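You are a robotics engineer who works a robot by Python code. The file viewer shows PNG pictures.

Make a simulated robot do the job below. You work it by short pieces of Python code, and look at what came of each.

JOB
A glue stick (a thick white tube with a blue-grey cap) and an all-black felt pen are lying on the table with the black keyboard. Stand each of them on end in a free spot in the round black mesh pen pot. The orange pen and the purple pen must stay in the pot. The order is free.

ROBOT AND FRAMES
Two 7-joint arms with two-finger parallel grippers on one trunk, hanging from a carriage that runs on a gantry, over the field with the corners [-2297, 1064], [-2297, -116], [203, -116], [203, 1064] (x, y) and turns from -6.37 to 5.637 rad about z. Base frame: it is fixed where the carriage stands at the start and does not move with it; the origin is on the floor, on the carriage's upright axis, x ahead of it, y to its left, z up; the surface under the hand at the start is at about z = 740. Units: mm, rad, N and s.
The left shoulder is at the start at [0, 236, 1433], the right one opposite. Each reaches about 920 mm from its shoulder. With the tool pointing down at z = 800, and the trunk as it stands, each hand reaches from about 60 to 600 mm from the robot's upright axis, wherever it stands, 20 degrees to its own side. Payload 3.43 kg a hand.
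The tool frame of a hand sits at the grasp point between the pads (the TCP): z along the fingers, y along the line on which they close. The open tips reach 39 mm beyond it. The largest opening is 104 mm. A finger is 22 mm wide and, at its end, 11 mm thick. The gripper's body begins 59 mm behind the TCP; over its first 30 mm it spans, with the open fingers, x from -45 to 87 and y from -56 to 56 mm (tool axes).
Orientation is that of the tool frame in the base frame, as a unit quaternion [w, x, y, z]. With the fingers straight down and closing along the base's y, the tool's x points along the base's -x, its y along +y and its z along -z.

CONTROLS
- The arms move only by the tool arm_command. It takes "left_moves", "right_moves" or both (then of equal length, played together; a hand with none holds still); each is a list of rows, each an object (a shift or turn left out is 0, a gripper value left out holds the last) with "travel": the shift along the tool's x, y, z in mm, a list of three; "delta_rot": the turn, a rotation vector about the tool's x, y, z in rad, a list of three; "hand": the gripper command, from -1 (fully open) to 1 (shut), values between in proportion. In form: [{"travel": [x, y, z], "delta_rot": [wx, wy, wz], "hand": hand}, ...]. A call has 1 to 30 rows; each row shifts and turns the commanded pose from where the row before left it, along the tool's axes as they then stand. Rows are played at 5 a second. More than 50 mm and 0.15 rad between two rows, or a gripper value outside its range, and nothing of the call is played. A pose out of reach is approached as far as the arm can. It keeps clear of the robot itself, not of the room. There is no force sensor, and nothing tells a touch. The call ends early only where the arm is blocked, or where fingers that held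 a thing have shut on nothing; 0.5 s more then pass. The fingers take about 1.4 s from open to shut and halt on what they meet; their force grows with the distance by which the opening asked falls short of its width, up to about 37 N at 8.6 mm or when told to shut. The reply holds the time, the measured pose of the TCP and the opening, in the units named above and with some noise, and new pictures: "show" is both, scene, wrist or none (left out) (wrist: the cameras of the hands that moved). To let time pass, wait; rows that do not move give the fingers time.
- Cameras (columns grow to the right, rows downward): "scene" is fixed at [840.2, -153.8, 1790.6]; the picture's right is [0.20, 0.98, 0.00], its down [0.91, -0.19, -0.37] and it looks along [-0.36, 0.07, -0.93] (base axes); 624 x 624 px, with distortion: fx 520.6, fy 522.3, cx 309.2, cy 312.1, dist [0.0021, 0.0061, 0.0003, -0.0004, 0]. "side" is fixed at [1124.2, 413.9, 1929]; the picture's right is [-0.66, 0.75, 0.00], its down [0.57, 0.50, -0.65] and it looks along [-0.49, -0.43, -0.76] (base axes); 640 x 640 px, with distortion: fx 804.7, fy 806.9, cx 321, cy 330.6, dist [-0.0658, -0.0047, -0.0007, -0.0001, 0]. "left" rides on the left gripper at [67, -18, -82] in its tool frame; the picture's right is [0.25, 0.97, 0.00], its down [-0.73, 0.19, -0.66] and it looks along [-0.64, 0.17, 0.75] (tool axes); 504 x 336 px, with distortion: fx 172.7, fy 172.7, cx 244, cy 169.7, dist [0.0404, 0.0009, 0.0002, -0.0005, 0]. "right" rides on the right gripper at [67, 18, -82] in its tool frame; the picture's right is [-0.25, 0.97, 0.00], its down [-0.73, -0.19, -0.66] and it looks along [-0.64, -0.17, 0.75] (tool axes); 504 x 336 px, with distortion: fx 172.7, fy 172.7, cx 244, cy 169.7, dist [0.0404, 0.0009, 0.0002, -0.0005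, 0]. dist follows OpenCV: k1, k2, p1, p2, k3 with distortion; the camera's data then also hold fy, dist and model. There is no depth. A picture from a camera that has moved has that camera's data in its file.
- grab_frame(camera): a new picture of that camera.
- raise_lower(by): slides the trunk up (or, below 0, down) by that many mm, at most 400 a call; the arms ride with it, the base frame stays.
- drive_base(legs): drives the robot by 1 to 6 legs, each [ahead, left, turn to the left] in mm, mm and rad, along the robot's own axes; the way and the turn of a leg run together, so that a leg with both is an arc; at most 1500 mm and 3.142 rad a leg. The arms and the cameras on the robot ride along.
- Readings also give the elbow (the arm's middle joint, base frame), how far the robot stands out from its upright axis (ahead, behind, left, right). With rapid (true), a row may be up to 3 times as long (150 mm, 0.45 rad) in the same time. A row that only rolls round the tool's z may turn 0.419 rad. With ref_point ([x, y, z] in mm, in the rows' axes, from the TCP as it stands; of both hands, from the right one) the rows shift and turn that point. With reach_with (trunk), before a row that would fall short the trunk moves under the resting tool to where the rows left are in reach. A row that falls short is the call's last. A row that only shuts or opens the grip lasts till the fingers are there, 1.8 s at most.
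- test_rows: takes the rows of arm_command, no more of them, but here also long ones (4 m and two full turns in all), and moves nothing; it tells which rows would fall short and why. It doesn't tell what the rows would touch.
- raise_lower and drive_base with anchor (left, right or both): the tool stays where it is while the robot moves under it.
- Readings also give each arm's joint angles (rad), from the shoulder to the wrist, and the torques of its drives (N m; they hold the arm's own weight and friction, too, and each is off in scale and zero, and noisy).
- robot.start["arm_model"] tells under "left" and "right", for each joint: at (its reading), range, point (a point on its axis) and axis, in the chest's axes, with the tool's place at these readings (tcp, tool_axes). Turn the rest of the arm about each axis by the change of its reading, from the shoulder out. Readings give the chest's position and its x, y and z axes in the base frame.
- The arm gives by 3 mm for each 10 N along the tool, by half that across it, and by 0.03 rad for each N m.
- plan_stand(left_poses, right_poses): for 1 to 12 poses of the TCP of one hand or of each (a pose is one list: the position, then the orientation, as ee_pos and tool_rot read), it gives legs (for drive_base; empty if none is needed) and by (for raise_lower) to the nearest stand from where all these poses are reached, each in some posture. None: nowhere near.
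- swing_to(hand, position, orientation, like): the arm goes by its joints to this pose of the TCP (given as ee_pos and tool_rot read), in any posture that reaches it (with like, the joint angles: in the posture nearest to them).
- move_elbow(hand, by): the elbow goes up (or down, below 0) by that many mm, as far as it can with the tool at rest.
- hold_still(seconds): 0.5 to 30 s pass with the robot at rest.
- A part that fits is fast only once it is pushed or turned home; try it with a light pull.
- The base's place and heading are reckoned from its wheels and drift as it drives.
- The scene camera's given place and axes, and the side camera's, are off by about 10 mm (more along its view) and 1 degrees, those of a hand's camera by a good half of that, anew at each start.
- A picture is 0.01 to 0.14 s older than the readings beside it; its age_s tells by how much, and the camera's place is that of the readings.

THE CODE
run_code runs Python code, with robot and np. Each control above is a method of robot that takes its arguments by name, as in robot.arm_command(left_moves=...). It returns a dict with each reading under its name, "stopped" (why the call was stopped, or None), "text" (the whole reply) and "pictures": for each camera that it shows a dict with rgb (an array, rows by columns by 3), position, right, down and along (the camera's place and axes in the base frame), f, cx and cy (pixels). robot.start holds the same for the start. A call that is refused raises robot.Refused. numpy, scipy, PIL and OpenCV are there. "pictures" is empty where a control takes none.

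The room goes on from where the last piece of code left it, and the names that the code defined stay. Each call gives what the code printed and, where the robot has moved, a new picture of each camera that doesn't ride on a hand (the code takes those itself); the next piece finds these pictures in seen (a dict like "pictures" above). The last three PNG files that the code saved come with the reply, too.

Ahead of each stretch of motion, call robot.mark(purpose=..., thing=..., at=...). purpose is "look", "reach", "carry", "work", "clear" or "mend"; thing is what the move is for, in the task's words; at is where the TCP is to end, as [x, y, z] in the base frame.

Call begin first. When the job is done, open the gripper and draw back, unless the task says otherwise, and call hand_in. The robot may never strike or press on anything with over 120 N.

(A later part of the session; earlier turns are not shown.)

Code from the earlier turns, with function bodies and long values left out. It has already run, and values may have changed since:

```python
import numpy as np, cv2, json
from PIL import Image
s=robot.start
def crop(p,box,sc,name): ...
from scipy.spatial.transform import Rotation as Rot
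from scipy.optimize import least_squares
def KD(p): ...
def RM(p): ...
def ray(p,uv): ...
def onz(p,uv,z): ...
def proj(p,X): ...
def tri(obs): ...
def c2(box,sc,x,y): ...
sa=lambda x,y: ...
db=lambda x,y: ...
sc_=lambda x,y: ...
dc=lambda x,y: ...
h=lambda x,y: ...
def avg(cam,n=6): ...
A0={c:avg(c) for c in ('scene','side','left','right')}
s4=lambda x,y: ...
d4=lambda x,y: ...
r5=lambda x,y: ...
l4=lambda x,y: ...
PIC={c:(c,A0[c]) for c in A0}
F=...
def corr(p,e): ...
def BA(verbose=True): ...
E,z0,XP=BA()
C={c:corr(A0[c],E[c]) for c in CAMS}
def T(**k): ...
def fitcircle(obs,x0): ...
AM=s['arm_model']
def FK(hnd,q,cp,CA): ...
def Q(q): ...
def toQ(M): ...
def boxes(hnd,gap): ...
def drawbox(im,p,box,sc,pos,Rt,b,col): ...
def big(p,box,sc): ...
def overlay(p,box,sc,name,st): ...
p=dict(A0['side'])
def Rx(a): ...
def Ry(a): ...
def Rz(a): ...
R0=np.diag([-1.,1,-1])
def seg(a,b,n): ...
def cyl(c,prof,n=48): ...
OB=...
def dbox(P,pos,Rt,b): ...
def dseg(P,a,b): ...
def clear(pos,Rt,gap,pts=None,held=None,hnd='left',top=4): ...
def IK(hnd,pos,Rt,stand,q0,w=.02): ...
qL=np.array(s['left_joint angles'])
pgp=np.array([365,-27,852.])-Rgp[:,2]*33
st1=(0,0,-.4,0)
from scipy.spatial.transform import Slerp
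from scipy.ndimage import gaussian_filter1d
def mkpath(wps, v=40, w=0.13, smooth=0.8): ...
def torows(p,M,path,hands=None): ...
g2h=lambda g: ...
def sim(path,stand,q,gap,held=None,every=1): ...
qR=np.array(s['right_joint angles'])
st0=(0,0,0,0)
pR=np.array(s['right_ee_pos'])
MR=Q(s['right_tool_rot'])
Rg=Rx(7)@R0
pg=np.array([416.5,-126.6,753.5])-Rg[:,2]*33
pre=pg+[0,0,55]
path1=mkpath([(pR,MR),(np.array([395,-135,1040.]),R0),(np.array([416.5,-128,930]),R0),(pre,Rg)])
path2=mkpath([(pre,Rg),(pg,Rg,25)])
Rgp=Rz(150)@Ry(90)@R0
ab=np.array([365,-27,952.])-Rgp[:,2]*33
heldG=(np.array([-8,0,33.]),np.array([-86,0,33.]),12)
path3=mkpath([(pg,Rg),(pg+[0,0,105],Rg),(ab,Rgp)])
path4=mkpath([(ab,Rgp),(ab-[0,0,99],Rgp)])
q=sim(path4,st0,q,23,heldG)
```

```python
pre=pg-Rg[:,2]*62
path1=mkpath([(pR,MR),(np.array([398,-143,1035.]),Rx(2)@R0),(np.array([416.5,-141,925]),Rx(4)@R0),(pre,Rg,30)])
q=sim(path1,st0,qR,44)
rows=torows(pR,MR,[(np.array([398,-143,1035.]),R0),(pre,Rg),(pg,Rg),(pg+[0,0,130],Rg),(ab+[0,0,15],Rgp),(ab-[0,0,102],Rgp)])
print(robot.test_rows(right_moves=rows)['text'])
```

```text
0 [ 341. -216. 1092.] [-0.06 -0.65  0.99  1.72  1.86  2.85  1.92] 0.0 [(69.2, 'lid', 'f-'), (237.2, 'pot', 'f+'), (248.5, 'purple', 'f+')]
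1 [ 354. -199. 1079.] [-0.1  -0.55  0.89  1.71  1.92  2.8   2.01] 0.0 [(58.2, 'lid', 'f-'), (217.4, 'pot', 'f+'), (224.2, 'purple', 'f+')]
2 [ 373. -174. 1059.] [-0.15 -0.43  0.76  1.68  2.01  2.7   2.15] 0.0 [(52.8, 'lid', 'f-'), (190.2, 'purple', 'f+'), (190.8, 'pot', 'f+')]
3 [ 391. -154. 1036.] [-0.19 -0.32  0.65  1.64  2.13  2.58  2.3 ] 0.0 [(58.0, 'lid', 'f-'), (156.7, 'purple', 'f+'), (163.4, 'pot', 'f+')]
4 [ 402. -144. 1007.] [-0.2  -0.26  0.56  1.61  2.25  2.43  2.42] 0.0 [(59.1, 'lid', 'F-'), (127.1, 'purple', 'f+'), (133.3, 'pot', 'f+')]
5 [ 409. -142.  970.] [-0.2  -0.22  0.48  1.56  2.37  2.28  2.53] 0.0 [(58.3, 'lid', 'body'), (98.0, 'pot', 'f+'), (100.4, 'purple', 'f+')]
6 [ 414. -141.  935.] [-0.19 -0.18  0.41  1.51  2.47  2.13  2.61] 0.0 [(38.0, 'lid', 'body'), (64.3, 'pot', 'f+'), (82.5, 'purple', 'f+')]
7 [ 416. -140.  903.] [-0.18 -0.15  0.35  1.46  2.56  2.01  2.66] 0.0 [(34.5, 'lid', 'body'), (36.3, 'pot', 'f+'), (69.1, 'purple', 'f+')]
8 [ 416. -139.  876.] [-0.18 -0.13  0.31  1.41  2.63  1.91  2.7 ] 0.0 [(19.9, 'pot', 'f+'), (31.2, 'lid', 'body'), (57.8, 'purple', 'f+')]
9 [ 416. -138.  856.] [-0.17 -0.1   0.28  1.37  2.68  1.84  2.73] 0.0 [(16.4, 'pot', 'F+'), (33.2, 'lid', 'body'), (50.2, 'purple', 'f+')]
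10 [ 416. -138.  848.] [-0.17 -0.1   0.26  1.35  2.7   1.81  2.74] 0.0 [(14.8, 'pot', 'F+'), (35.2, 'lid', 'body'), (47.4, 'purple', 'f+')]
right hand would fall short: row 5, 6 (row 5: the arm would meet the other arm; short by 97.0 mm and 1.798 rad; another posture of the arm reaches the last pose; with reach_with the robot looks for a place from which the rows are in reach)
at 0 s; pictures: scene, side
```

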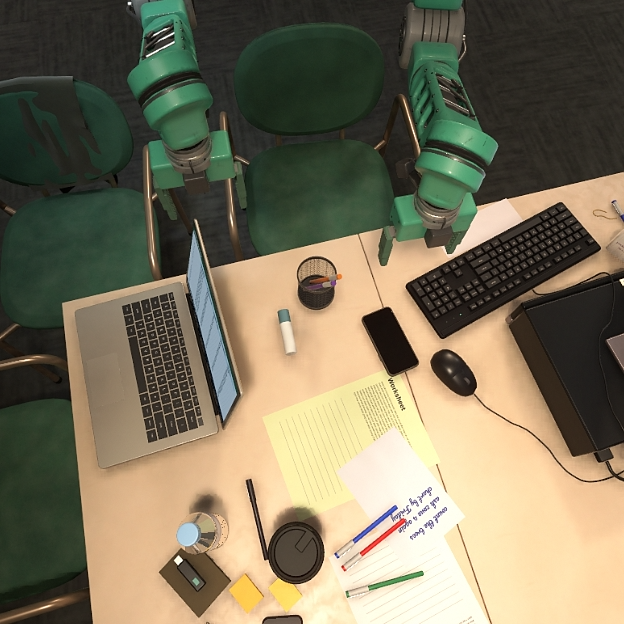

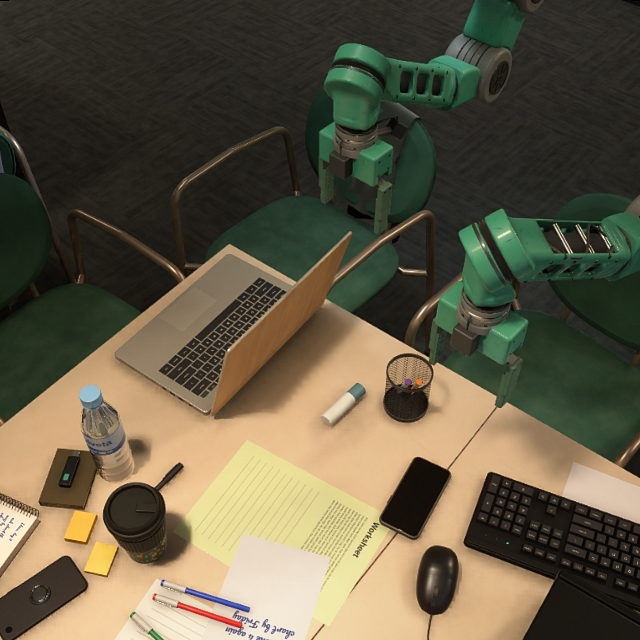

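```python
def boxpts(b,n=6):
    g=np.stack(np.meshgrid(*[np.linspace(b[0][k],b[1][k],n) for k in range(3)]),-1).reshape(-1,3); return g
def setleft(stand):
    p,M,pts,_=FK('left',qL,np.array([stand[0],stand[1],1432.5+stand[3]]),Rz(np.degrees(stand[2])))
    OB['Lhand']=(np.vstack([p+boxpts(b)@M.T for b in boxes('left',104).values()]),0)
    OB['Larm']=(np.vstack([seg(pts[i],pts[i+1],10) for i in range(1,6)]+[seg(pts[6],p-M[:,2]*130,3)]),58)
setleft(st0)
GZ=33
def carryG(psi,spot,ztop=958):
    Rf=Rz(psi)@Ry(90)@R0
    W=[(pg,Rg),(pg+[0,0,85],Rg)]
    for gp,yaw,pit in[((400,-112,897),48,10),((374,-88,930),98,38),((360,-52,955),135,70)]:
        M=Rz(yaw*psi/150)@Ry(pit)@R0; W.append((np.array(gp,float)-M[:,2]*GZ,M))
    W.append((np.array([spot[0],spot[1],ztop])-Rf[:,2]*GZ,Rf)); return W
W=carryG(150,(364,-31))
path3=mkpath(W,w=.145,smooth=1); q=IK('right',pg,Rg,st0,q)[0]; q3=sim(path3,st0,q,23,heldG)
rows=torows(pR,MR,[(np.array([398,-143,1035.]),R0),(pre,Rg)]+W+[(W[-1][0]-[0,0,108],W[-1][1])])
print(robot.test_rows(right_moves=rows)['text'])
```

```text
0 [ 416. -131.  796.] [-0.19 -0.01  0.18  1.21  2.78  1.62  2.82] 0.0 [(17.4, 'pot', 'F+'), (31.8, 'lid', 'wrist'), (40.4, 'purple', 'F+')]
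1 [ 416. -131.  820.] [-0.19 -0.05  0.22  1.28  2.74  1.71  2.79] 0.0 [(17.4, 'pot', 'F+'), (42.0, 'lid', 'wrist'), (43.7, 'purple', 'f+')]
2 [ 416. -130.  849.] [-0.19 -0.09  0.27  1.34  2.69  1.82  2.73] 0.0 [(16.8, 'pot', 'F+'), (43.9, 'lid', 'body'), (49.4, 'purple', 'f+')]
3 [ 415. -128.  872.] [-0.2  -0.11  0.31  1.37  2.62  1.93  2.62] 0.0 [(18.2, 'pot', 'f+'), (44.5, 'lid', 'body'), (56.1, 'purple', 'f+')]
4 [ 413. -125.  886.] [-0.22 -0.11  0.34  1.37  2.55  2.01  2.49] 0.0 [(20.5, 'pot', 'f+'), (49.5, 'lid', 'body'), (57.6, 'purple', 'f+')]
5 [ 411. -121.  896.] [-0.25 -0.1   0.38  1.35  2.48  2.09  2.33] 0.0 [(25.2, 'pot', 'f+'), (55.6, 'lid', 'body'), (57.2, 'purple', 'f+')]
6 [ 409. -117.  905.] [-0.27 -0.1   0.41  1.34  2.41  2.16  2.18] 0.0 [(30.3, 'pot', 'f+'), (58.1, 'purple', 'held'), (62.0, 'lid', 'body')]
7 [ 407. -114.  914.] [-0.3  -0.11  0.44  1.32  2.33  2.22  2.04] 0.0 [(37.3, 'pot', 'held'), (47.9, 'purple', 'held'), (66.3, 'orange', 'held')]
8 [ 405. -110.  923.] [-0.33 -0.11  0.49  1.29  2.25  2.28  1.88] 0.0 [(34.7, 'purple', 'held'), (38.7, 'pot', 'held'), (52.9, 'orange', 'held')]
9 [ 402. -105.  930.] [-0.37 -0.12  0.52  1.27  2.16  2.34  1.75] 0.0 [(21.2, 'purple', 'held'), (37.7, 'pot', 'held'), (39.0, 'orange', 'held')]
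10 [ 397. -100.  935.] [-0.42 -0.12  0.57  1.23  2.06  2.39  1.62] 0.0 [(7.0, 'purple', 'held'), (24.5, 'orange', 'held'), (33.4, 'pot', 'held')]
11 [393. -94. 938.] [-0.47 -0.13  0.6   1.19  1.96  2.42  1.51] 0.0 [(-3.9, 'purple', 'held'), (11.9, 'orange', 'held'), (19.9, 'Lhand', 'wrist')]
12 [388. -89. 942.] [-0.52 -0.14  0.64  1.14  1.87  2.45  1.4 ] 0.0 [(-2.5, 'purple', 'held'), (3.4, 'orange', 'held'), (6.5, 'Lhand', 'wrist')]
13 [384. -83. 946.] [-0.57 -0.15  0.68  1.11  1.78  2.47  1.3 ] 0.0 [(-6.1, 'Lhand', 'wrist'), (3.8, 'orange', 'held'), (8.2, 'purple', 'held')]
14 [379. -77. 950.] [-0.62 -0.17  0.71  1.07  1.7   2.48  1.2 ] 0.0 [(-25.8, 'Lhand', 'wrist'), (7.9, 'Larm', 'wrist'), (11.6, 'orange', 'held')]
15 [374. -72. 953.] [-0.67 -0.19  0.74  1.05  1.63  2.48  1.12] 0.0 [(-35.8, 'Lhand', 'wrist'), (4.8, 'Larm', 'wrist'), (21.0, 'orange', 'held')]
16 [369. -66. 956.] [-0.73 -0.21  0.75  1.03  1.56  2.46  1.07] 0.0 [(-20.4, 'Lhand', 'wrist'), (-4.7, 'Larm', 'wrist'), (26.4, 'pot', 'held')]
17 [364. -59. 958.] [-0.79 -0.24  0.76  1.03  1.49  2.42  1.05] 0.0 [(-12.0, 'Larm', 'wrist'), (6.4, 'Lhand', 'wrist'), (24.4, 'pot', 'held')]
18 [358. -53. 960.] [-0.85 -0.26  0.75  1.03  1.43  2.38  1.05] 0.0 [(-15.4, 'Larm', 'wrist'), (22.8, 'pot', 'held'), (34.9, 'Lhand', 'wrist')]
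19 [353. -47. 962.] [-0.92 -0.29  0.74  1.04  1.36  2.33  1.05] 0.0 [(-15.6, 'Larm', 'wrist'), (22.2, 'pot', 'held'), (43.4, 'orange', 'held')]
20 [347. -41. 963.] [-0.97 -0.31  0.74  1.04  1.3   2.28  1.06] 0.0 [(-7.6, 'Larm', 'wrist'), (22.4, 'pot', 'held'), (46.6, 'orange', 'held')]
21 [342. -34. 965.] [-1.03 -0.34  0.72  1.03  1.23  2.23  1.07] 0.0 [(6.8, 'Larm', 'wrist'), (22.8, 'pot', 'held'), (48.3, 'orange', 'held')]
22 [339. -29. 964.] [-1.07 -0.35  0.7   1.02  1.17  2.18  1.1 ] 0.0 [(22.5, 'pot', 'held'), (24.7, 'Larm', 'wrist'), (46.6, 'orange', 'held')]
23 [337. -24. 963.] [-1.1  -0.35  0.67  1.    1.09  2.12  1.15] 0.0 [(22.0, 'pot', 'held'), (41.4, 'orange', 'held'), (47.5, 'Larm', 'wrist')]
24 [336. -19. 960.] [-1.13 -0.34  0.63  0.96  1.01  2.08  1.21] 0.0 [(23.0, 'pot', 'held'), (35.1, 'orange', 'held'), (44.0, 'purple', 'held')]
25 [336. -16. 959.] [-1.14 -0.34  0.6   0.94  0.95  2.05  1.25] 0.0 [(24.5, 'pot', 'held'), (31.1, 'orange', 'held'), (39.6, 'purple', 'held')]
26 [335. -15. 958.] [-1.14 -0.33  0.59  0.93  0.92  2.04  1.27] 0.0 [(25.3, 'pot', 'held'), (29.2, 'orange', 'held'), (37.7, 'purple', 'held')]
right hand would fall short: row 6, 7, 8, 9 (row 6: the arm would meet the other arm; short by 20.0 mm and 0.332 rad; another posture of the arm reaches the last pose; with reach_with the robot looks for a place from which the rows are in reach)
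at 0 s; pictures: scene, side
```

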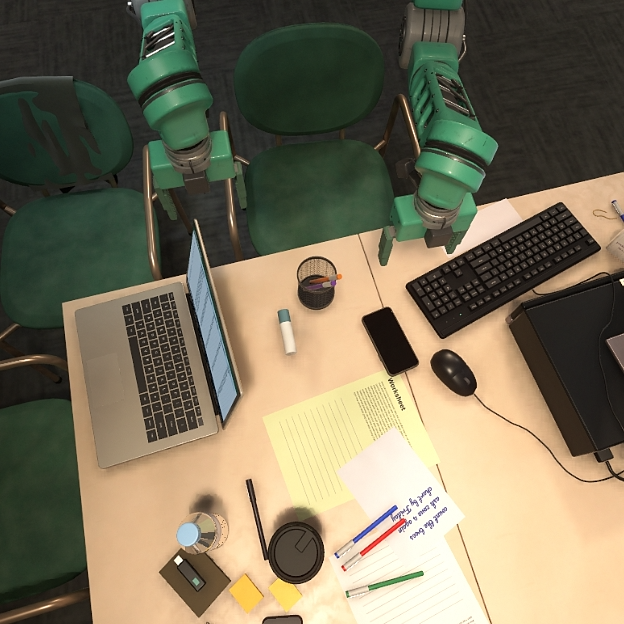

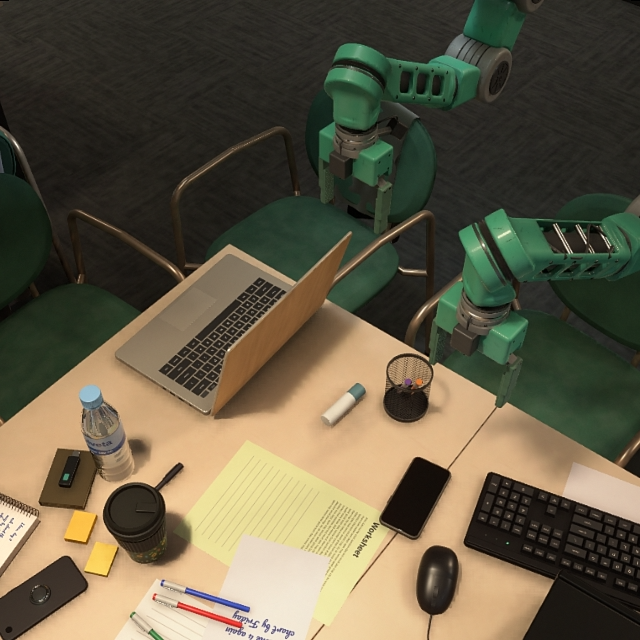

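```python
pL=np.array(s['left_ee_pos']); ML=Q(s['left_tool_rot']); park=np.array([350,360,1057.])
qL,e,_=IK('left',park,R0,st0,np.array(s['left_joint angles'])); print(qL,e); setleft(st0)
def carry(p0,M0,lift,Mf,gps,fr,gz):
    W=[(p0,M0),(p0+lift,M0)]; sl=Slerp([0,1],Rot.from_matrix([M0,Mf]))
    for gp,f in zip(gps,fr):
        M=sl(f).as_matrix(); W.append((np.array(gp,float)-M[:,2]*gz,M))
    return W
Rgp=Rz(145)@Ry(90)@R0
W=carry(pg,Rg,[0,0,85],Rgp,[(398,-102,935),(377,-64,972),(364,-31,958)],[.3,.65,1],GZ)
path3=mkpath(W,w=.145,smooth=1); q3=sim(path3,st0,q,23,heldG,2)
rows=torows(pR,MR,[(np.array([398,-143,1035.]),R0),(pre,Rg)]+W+[(W[-1][0]-[0,0,108],W[-1][1])])
lrows=torows(pL,ML,[(park,ML)]*len(rows))
print(robot.test_rows(right_moves=rows,left_moves=lrows)['text'])
print('pen')
Rp=Rz(4.1)@Rx(-4)@Ry(-2)@R0; pp=np.array([751,-252.4,747.])-Rp[:,2]*35
for st2 in [(200,-80,.45,60),(200,0,.45,60),(200,-40,.3,40)]:
    setleft(st2); qq,e,pts=IK('right',pp,Rp,st2,q); print(st2,qq,round(e,1),clear(pp,Rp,28,pts,None,'right'), 'fore',dseg(OB['lid'][0],pts[4],pts[5])-50)
    for psi in(150,170,190):
        M=Rz(psi)@Ry(90)@Ry(-2)@R0; p_=np.array([398,-67,878])-M[:,2]*35
        q4,e,pts=IK('right',p_,M,st2,q3); print('  ',psi,q4,round(e,1),clear(p_,M,20,pts,None,'right',3))
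```

```text
[ 0.341 -0.321  0.539  1.837  1.867  2.839  1.526] 0.0005310473533710829
0 [ 416. -131.  797.] [-0.19 -0.02  0.18  1.22  2.78  1.63  2.82] 0.0 [(17.4, 'pot', 'F+'), (32.1, 'lid', 'wrist'), (40.6, 'purple', 'F+')]
2 [ 416. -129.  853.] [-0.2  -0.09  0.27  1.35  2.66  1.84  2.74] 0.0 [(16.0, 'pot', 'F+'), (45.1, 'lid', 'body'), (50.1, 'purple', 'f+')]
4 [ 412. -118.  897.] [-0.29 -0.1   0.37  1.36  2.4   2.09  2.56] 0.0 [(24.9, 'pot', 'f+'), (58.6, 'purple', 'f+'), (67.8, 'lid', 'body')]
6 [ 406. -103.  929.] [-0.42 -0.09  0.48  1.28  2.07  2.32  2.31] 0.0 [(48.0, 'pot', 'f+'), (62.5, 'purple', 'F+'), (73.0, 'orange', 'F+')]
8 [399. -88. 958.] [-0.54 -0.1   0.62  1.14  1.75  2.51  2.04] 0.0 [(52.5, 'purple', 'held'), (68.3, 'pot', 'held'), (68.5, 'orange', 'held')]
10 [390. -73. 970.] [-0.66 -0.1   0.71  0.99  1.5   2.59  1.83] 0.0 [(36.5, 'purple', 'held'), (50.6, 'orange', 'held'), (64.7, 'pot', 'held')]
12 [381. -58. 976.] [-0.77 -0.1   0.77  0.85  1.3   2.62  1.67] 0.0 [(21.7, 'purple', 'held'), (32.0, 'orange', 'held'), (57.8, 'pot', 'held')]
14 [371. -44. 982.] [-0.87 -0.1   0.81  0.74  1.14  2.61  1.53] 0.0 [(17.9, 'purple', 'held'), (20.6, 'orange', 'held'), (55.0, 'pot', 'held')]
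16 [362. -33. 981.] [-0.95 -0.12  0.81  0.67  1.03  2.55  1.43] 0.0 [(15.3, 'orange', 'held'), (19.3, 'purple', 'held'), (49.0, 'pot', 'held')]
18 [353. -25. 974.] [-1.02 -0.16  0.79  0.65  0.97  2.43  1.37] 0.0 [(17.0, 'orange', 'held'), (24.2, 'purple', 'held'), (39.5, 'pot', 'held')]
20 [345. -18. 965.] [-1.09 -0.23  0.78  0.64  0.93  2.29  1.32] 0.0 [(23.6, 'orange', 'held'), (31.7, 'pot', 'held'), (31.8, 'purple', 'held')]
22 [338. -13. 959.] [-1.13 -0.3   0.78  0.66  0.9   2.17  1.28] 0.0 [(26.2, 'pot', 'held'), (28.5, 'orange', 'held'), (36.9, 'purple', 'held')]
23 [337. -12. 958.] [-1.14 -0.31  0.78  0.66  0.9   2.15  1.27] 0.0 [(25.3, 'pot', 'held'), (29.2, 'orange', 'held'), (37.7, 'purple', 'held')]
every row is in reach
pen
(200, -80, 0.45, 60) [0.321 0.239 0.025 0.87  2.698 1.301 2.869] 0.0 [(15.6, 'lid', 'fore'), (21.7, 'bottle', 'body'), (49.8, 'cup', 'blk'), (276.6, 'pot', 'elb')] fore 15.63424677119005
   150 [-1.453  0.549 -0.228  0.327  1.196  2.684  1.553] 3.2 [(19.0, 'purple', 'F-'), (20.2, 'orange', 'F-'), (27.8, 'pot', 'F+')]
   170 [-1.63  -0.042  0.399  0.371  1.07   2.606  1.476] 0.0 [(19.5, 'purple', 'f-'), (26.9, 'orange', 'F-'), (27.6, 'pot', 'F+')]
   190 [-1.81  -0.365  0.552  0.556  1.073  2.409  1.559] 0.0 [(22.6, 'purple', 'f-'), (27.6, 'pot', 'F+'), (29.2, 'orange', 'f-')]
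(200, 0, 0.45, 60) [0.503 0.223 0.033 0.882 2.709 1.29  2.688] 0.0 [(11.3, 'lid', 'fore'), (21.7, 'bottle', 'body'), (49.8, 'cup', 'blk'), (249.3, 'purple', 'elb')] fore 11.254372148539986
   150 [-1.541 -0.097  0.587  0.173  1.117  2.862  1.423] 0.0 [(19.0, 'purple', 'F-'), (20.2, 'orange', 'F-'), (27.8, 'pot', 'F+')]
   170 [-1.793 -0.365  0.678  0.386  1.071  2.794  1.41 ] 0.0 [(19.5, 'purple', 'f-'), (26.9, 'orange', 'F-'), (27.6, 'pot', 'F+')]
   190 [-1.867 -0.548  1.047  0.035  1.281  2.326  1.838] 37.9 [(22.6, 'purple', 'f-'), (27.6, 'pot', 'F+'), (29.2, 'orange', 'f-')]
(200, -40, 0.3, 40) [0.237 0.324 0.022 0.816 2.691 1.33  2.79 ] 0.0 [(11.3, 'lid', 'fore'), (21.7, 'bottle', 'body'), (49.8, 'cup', 'blk'), (262.0, 'pot', 'elb')] fore 11.264271543577927
   150 [-1.536 -0.035  0.55   0.231  0.992  2.797  1.338] 0.0 [(19.0, 'purple', 'F-'), (20.2, 'orange', 'F-'), (27.8, 'pot', 'F+')]
   170 [-1.723 -0.358  0.649  0.504  0.996  2.605  1.393] 0.0 [(19.5, 'purple', 'f-'), (26.9, 'orange', 'F-'), (27.6, 'pot', 'F+')]
   190 [-1.867 -0.658  0.988  0.347  1.114  2.273  1.693] 9.5 [(22.6, 'purple', 'f-'), (27.6, 'pot', 'F+'), (29.2, 'orange', 'f-')]
at 0 s; pictures: scene, side
```

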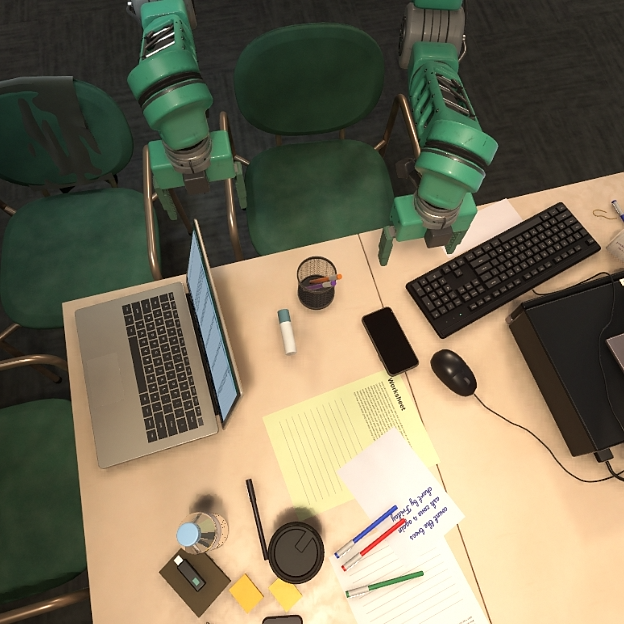

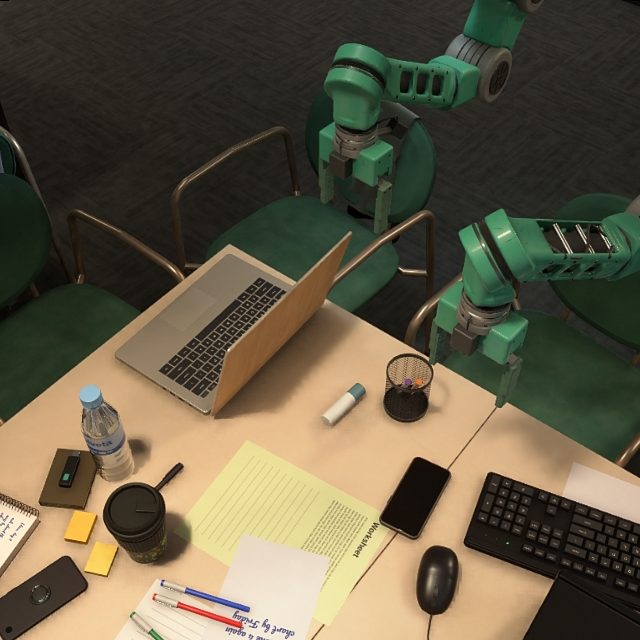

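```python
CMD={'p':pR.copy(),'M':MR.copy()}
def show(r):
    print('stopped',r['stopped'])
    for k in('time_s','right_ee_pos','right_tool_rot','right_finger_gap','right_joint angles','right_joint torques','right_elbow','left_ee_pos','chest position','robot x, y, heading'): print(k,r.get(k))
def go(path,hands=None,left=None,**kw):
    global last
    rows=torows(CMD['p'],CMD['M'],path,hands)
    if left is not None: kw['left_moves']=left
    last=robot.arm_command(right_moves=rows,**kw); CMD['p'],CMD['M']=path[-1][0].copy(),path[-1][1].copy(); show(last)
    print('err',np.array(last['right_ee_pos'])-CMD['p'],Rot.from_matrix(Q(last['right_tool_rot'])@CMD['M'].T).as_rotvec()); return last
n=len(path1); f=np.arange(1,n+1)/n; f=f*f*(3-2*f)
lrows=torows(pL,ML,[(pL+(park-pL)*x,ML) for x in f])
robot.mark(purpose='reach',thing='glue stick',at=[float(x) for x in pg])
go(path1,{0:g2h(42)},lrows)
A1={c:avg(c,4) for c in('right','scene','side')}; s1=last
cr=corr(A1['right'],E['right']); im=big(cr,(100,0,400,260),4); bx=np.array((100,0,400,260))
for X in[(413.5,-126.5,753.7),(510.5,-126.7,753.7)]:
    for th in np.linspace(0,6.28,24):
        uv=(proj(cr,np.array(X)+11.6*np.array([0,np.cos(th),np.sin(th)]))[0]+.5-bx[:2])*4; cv2.circle(im,tuple(map(int,uv)),1,(255,0,0),-1)
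Image.fromarray(im).save('a.png'); crop(cr,(0,0,504,336),2,'b.png')
```

```text
stopped None
time_s 2.8
right_ee_pos [417.0, -137.2, 847.7]
right_tool_rot [0.003, -0.002, 0.998, 0.061]
right_finger_gap 42.4
right_joint angles [-0.169, -0.119, 0.309, 1.318, 2.704, 1.789, 2.742]
right_joint torques [-0.28, 9.17, 9.68, 7.35, 0.18, 0.07, 0.17]
right_elbow [51.9, -228.1, 1121.4]
left_ee_pos [351.2, 360.7, 1056.5]
chest position [0.5, -0.2, 1432.9]
robot x, y, heading [0.5, 0.8, 0.001]
err [ 0.5    0.978 -0.092] [-0.    -0.006  0.004]
at 3 s; pictures: scene, side, a.png, b.png
```

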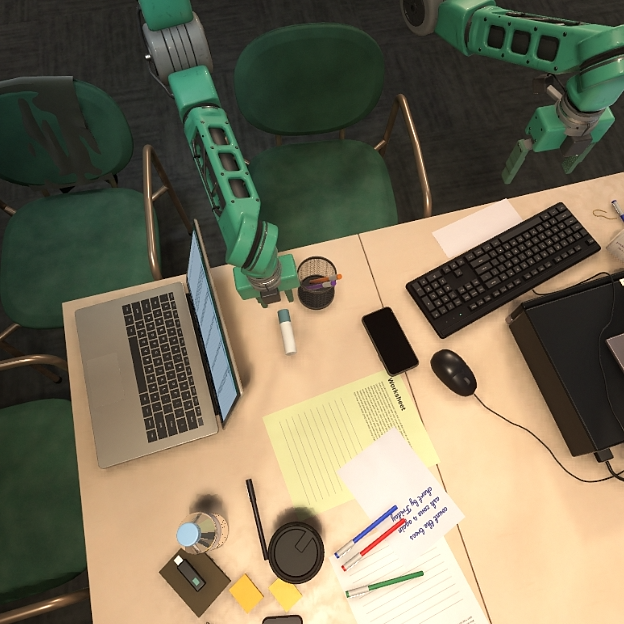

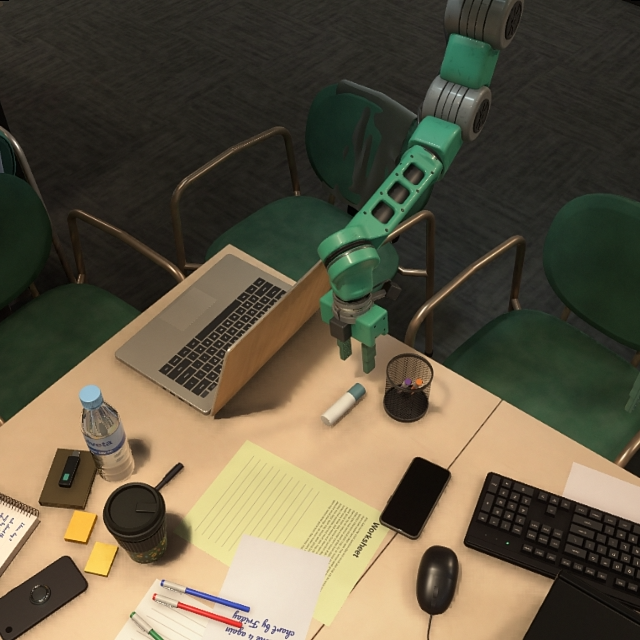

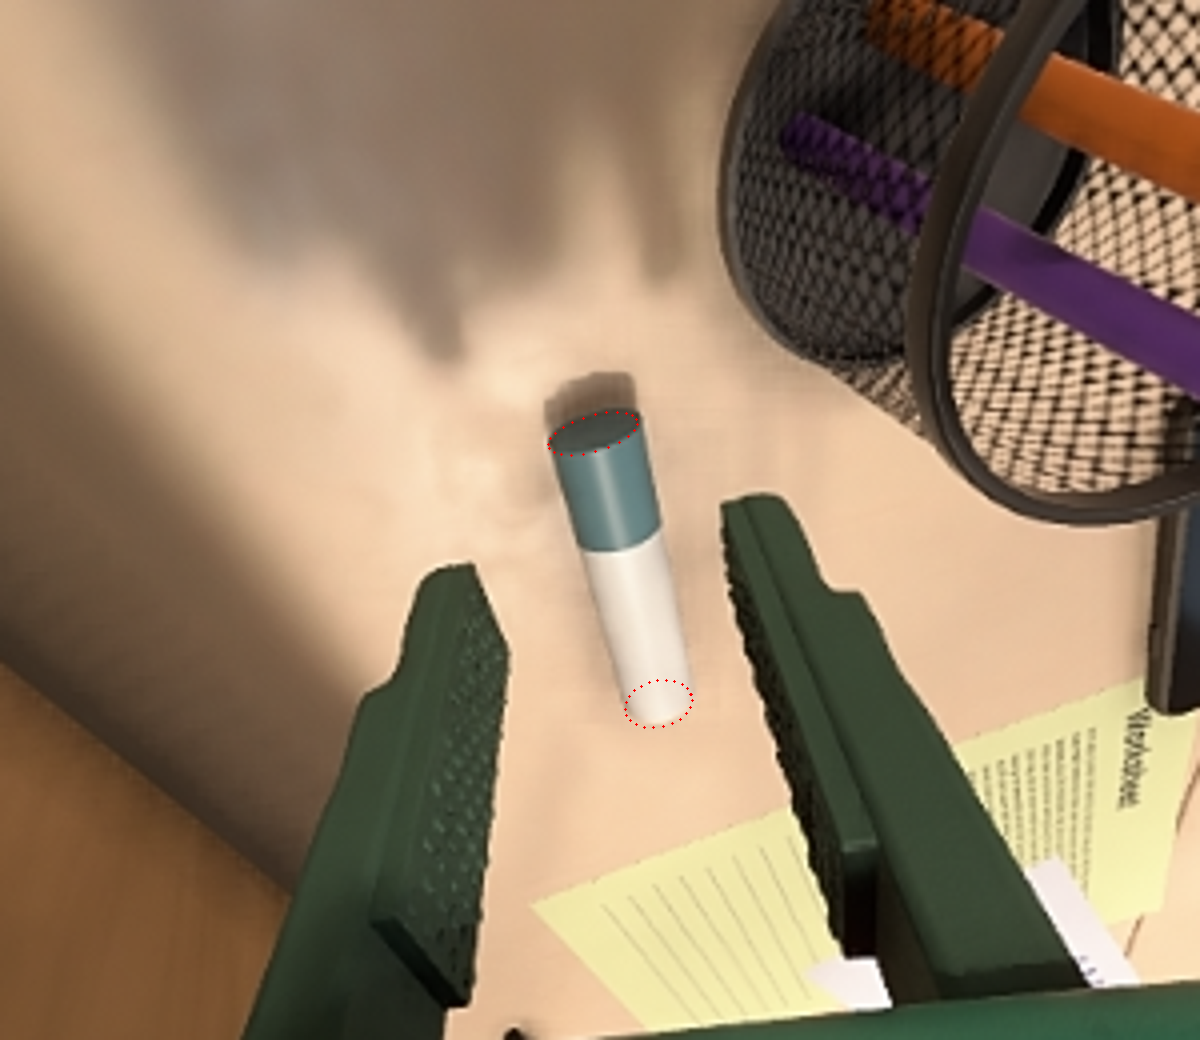

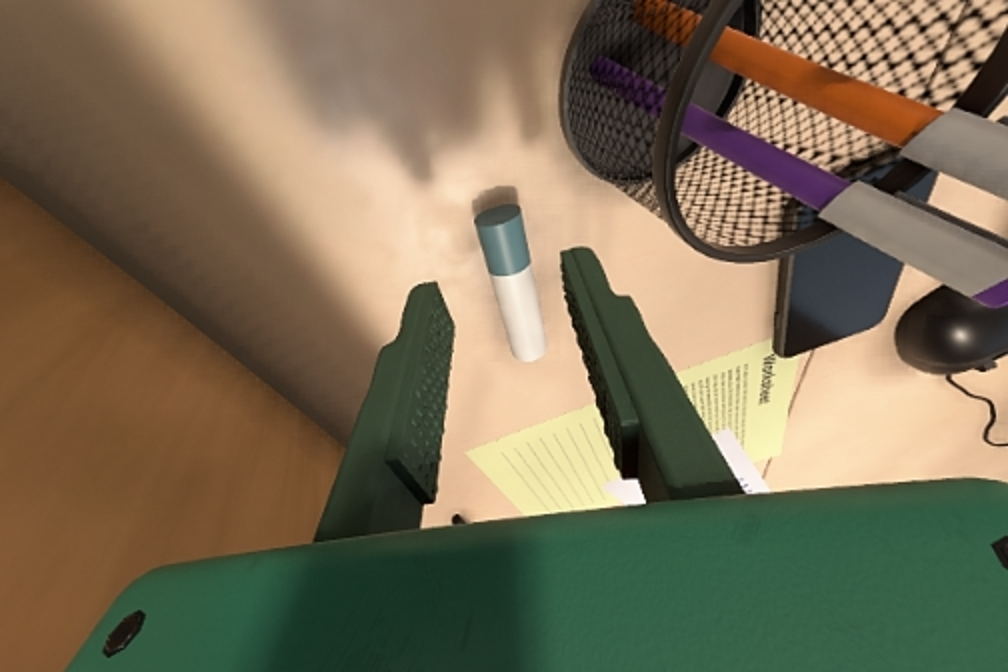

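```python
k4=lambda x,y:c2((100,0),4,x,y)
PIC['r1']=('right',A1['right'])
F['y1'][0]['r1']=k4(529,906); F['w1'][0]['r1']=k4(805,970); F['w2'][0]['r1']=k4(1057,856)
F['glue cap']=({'right':r5(327,348),'r1':k4(593,430),'scene':sa(229,564),'side':db(367,345)},11.7)
F['orange bottom']=({'scene':sa(420,364),'right':r5(502,141),'r1':k4(876,10)},None)
F['purple bottom']=({'right':r5(452,197),'r1':k4(792,132)},None)
E,z0,XP=BA(False); C={k:corr(p,E[c]) for k,(c,p) in PIC.items()}
for k in('glue cap','glue white end','orange bottom','orange top','purple bottom','purple top','pen cap end','rim c','y1'): print(k,XP[k])
def intool(cam,st,uv,axis,val):
    M=Q(st['right_tool_rot']); o,d=ray(cam,uv); o=M.T@(o-st['right_ee_pos']); d=M.T@d; return o+d*(val-o[axis])/d[axis]
print(intool(C['r1'],s1,k4(473,564),1,-21.2),intool(C['r1'],s1,k4(510,652),1,-21.2),intool(C['r1'],s1,k4(473,564),2,39),intool(C['r1'],s1,k4(510,652),2,39),intool(C['r1'],s1,k4(720,503),2,39))
print(intool(C['right'],s,r5(462,438),1,52),intool(C['right'],s,r5(457,570),1,52))
def dots(im,cam,bx,sc,X,col):
    for uv in (proj(cam,X)+.5-np.array(bx[:2]))*sc:
        if np.abs(uv).max()<1e4: cv2.circle(im,tuple(map(int,np.round(uv))),1,col,-1)
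def ring(c,r,z,n=90): th=np.linspace(0,2*np.pi,n); return np.c_[c[0]+r*np.cos(th),c[1]+r*np.sin(th),np.full(n,z)]
bx=(270,0,504,170); im=big(C['r1'],bx,5); pc=(382,-46.4)
dots(im,C['r1'],bx,5,ring(pc,38,837),(255,0,0)); dots(im,C['r1'],bx,5,ring(pc,41,837),(0,255,0)); dots(im,C['r1'],bx,5,ring(pc,41,742),(0,255,255))
Image.fromarray(im).save('a.png')
```

```text
{'scene': array([ 0.357, -4.082, -3.461,  0.005, -0.002, -0.003]), 'side': array([-2.616,  8.137, -4.151,  0.013, -0.006, -0.006]), 'left': array([-0.587,  2.424, -2.793, -0.005, -0.005, -0.008]), 'right': array([-5.969, -3.605,  0.125,  0.004,  0.001,  0.   ])} 740.9722387985566
glue cap [ 412.912 -126.839  752.997]
glue white end [ 510.289 -126.911  752.311]
orange bottom [354.453 -55.162 747.734]
orange top [411.204  -7.839 870.207]
purple bottom [365.991 -77.396 763.281]
purple top [423.001 -22.012 870.018]
pen cap end [ 740.297 -253.696  746.321]
rim c [381.568 -46.368 834.878]
y1 [ 627.465 -208.511  741.099]
[ 14.796 -21.2    22.913] [ -5.324 -21.2    23.082] [  6.001 -26.388  39.   ] [-17.117 -26.325  39.   ] [ 6.69  22.665 39.   ]
[14.137 52.    32.835] [-5.843 52.    32.691]
at 3 s; pictures: a.png
```

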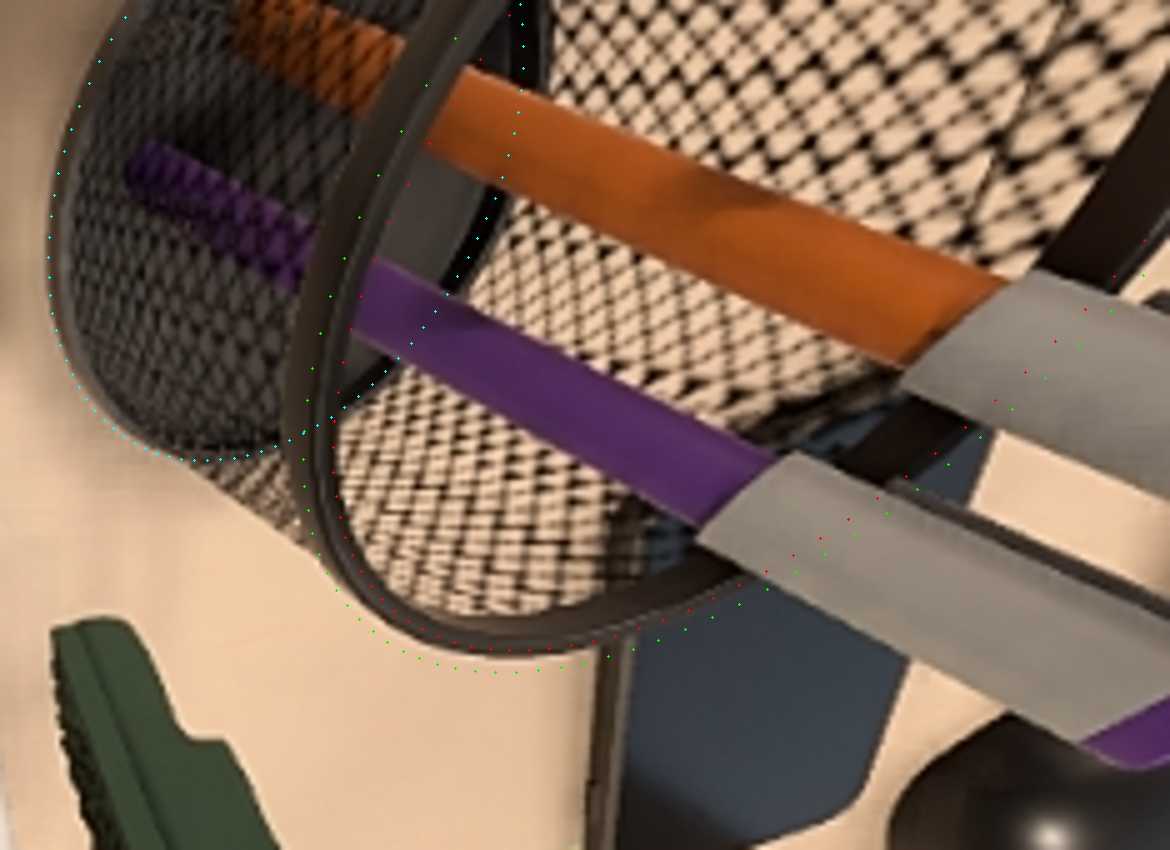

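```python
cs=corr(A1['side'],E['side']); cc=corr(A1['scene'],E['scene'])
overlay(cs,(310,280,410,400),9,'a.png',s1); crop(cs,(310,280,410,400),9,'b.png'); crop(cc,(225,240,315,330),9,'c.png')
```

```text
at 3 s; pictures: a.png, b.png, c.png
```

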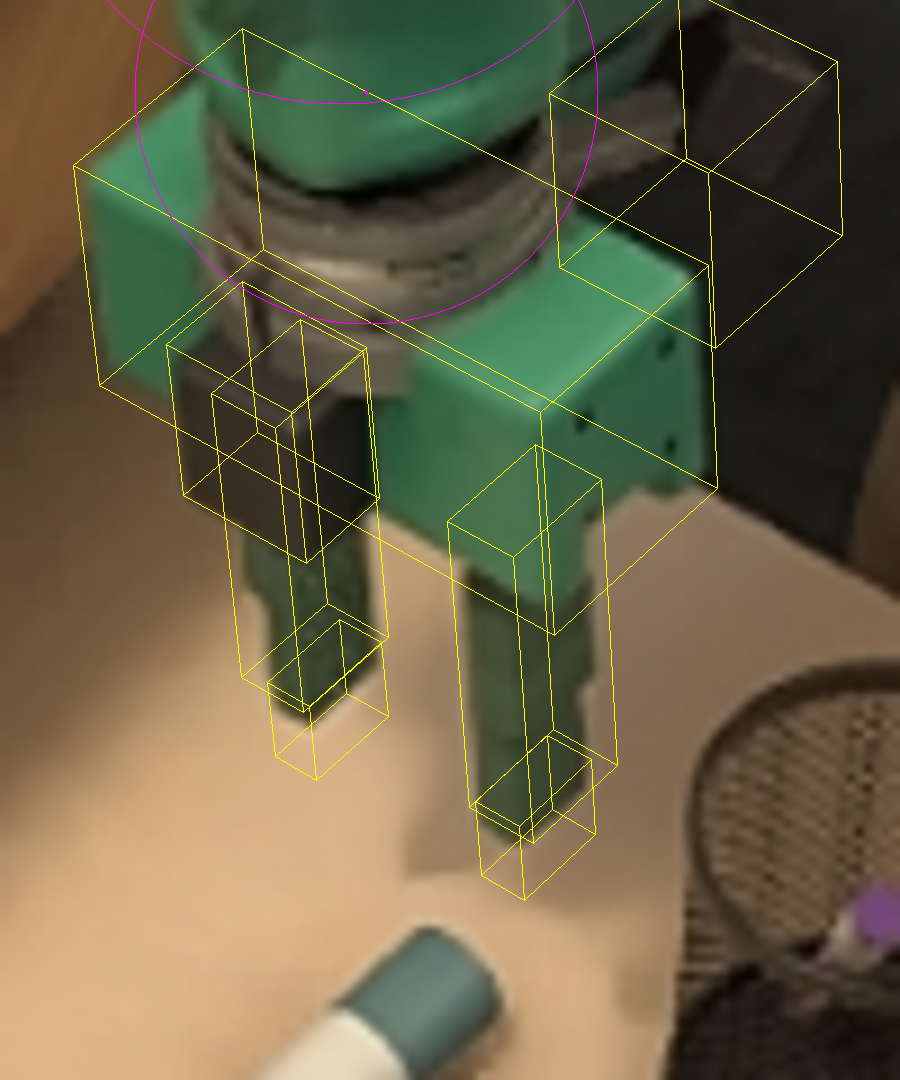

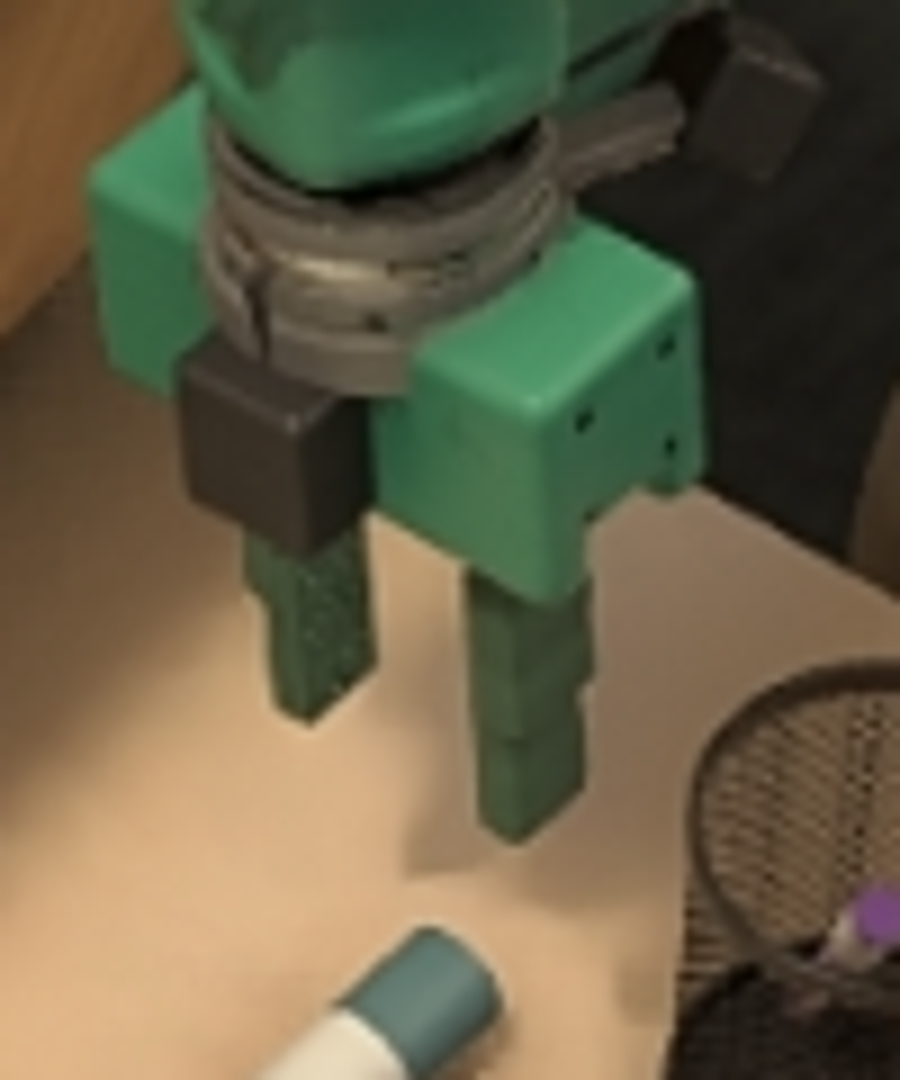

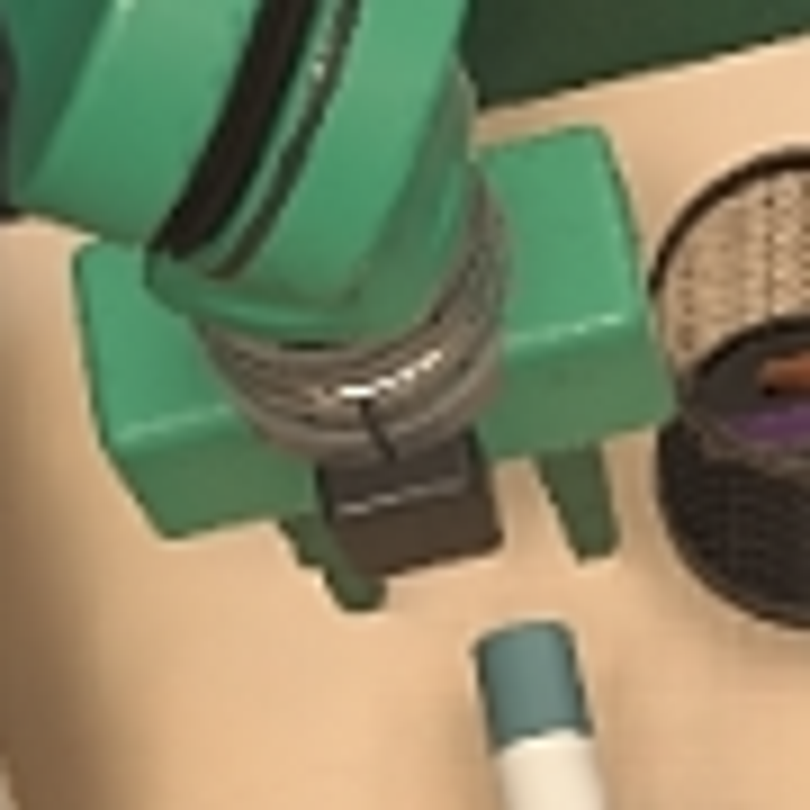

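```python
def gam(p,g=.6): q=dict(p); q['rgb']=(255*(p['rgb']/255.)**g).astype(np.uint8); return q
crop(gam(A0['right']),(120,90,410,250),4,'a.png'); crop(gam(A1['right']),(170,110,340,260),6,'b.png')
```

```text
at 3 s; pictures: a.png, b.png
```

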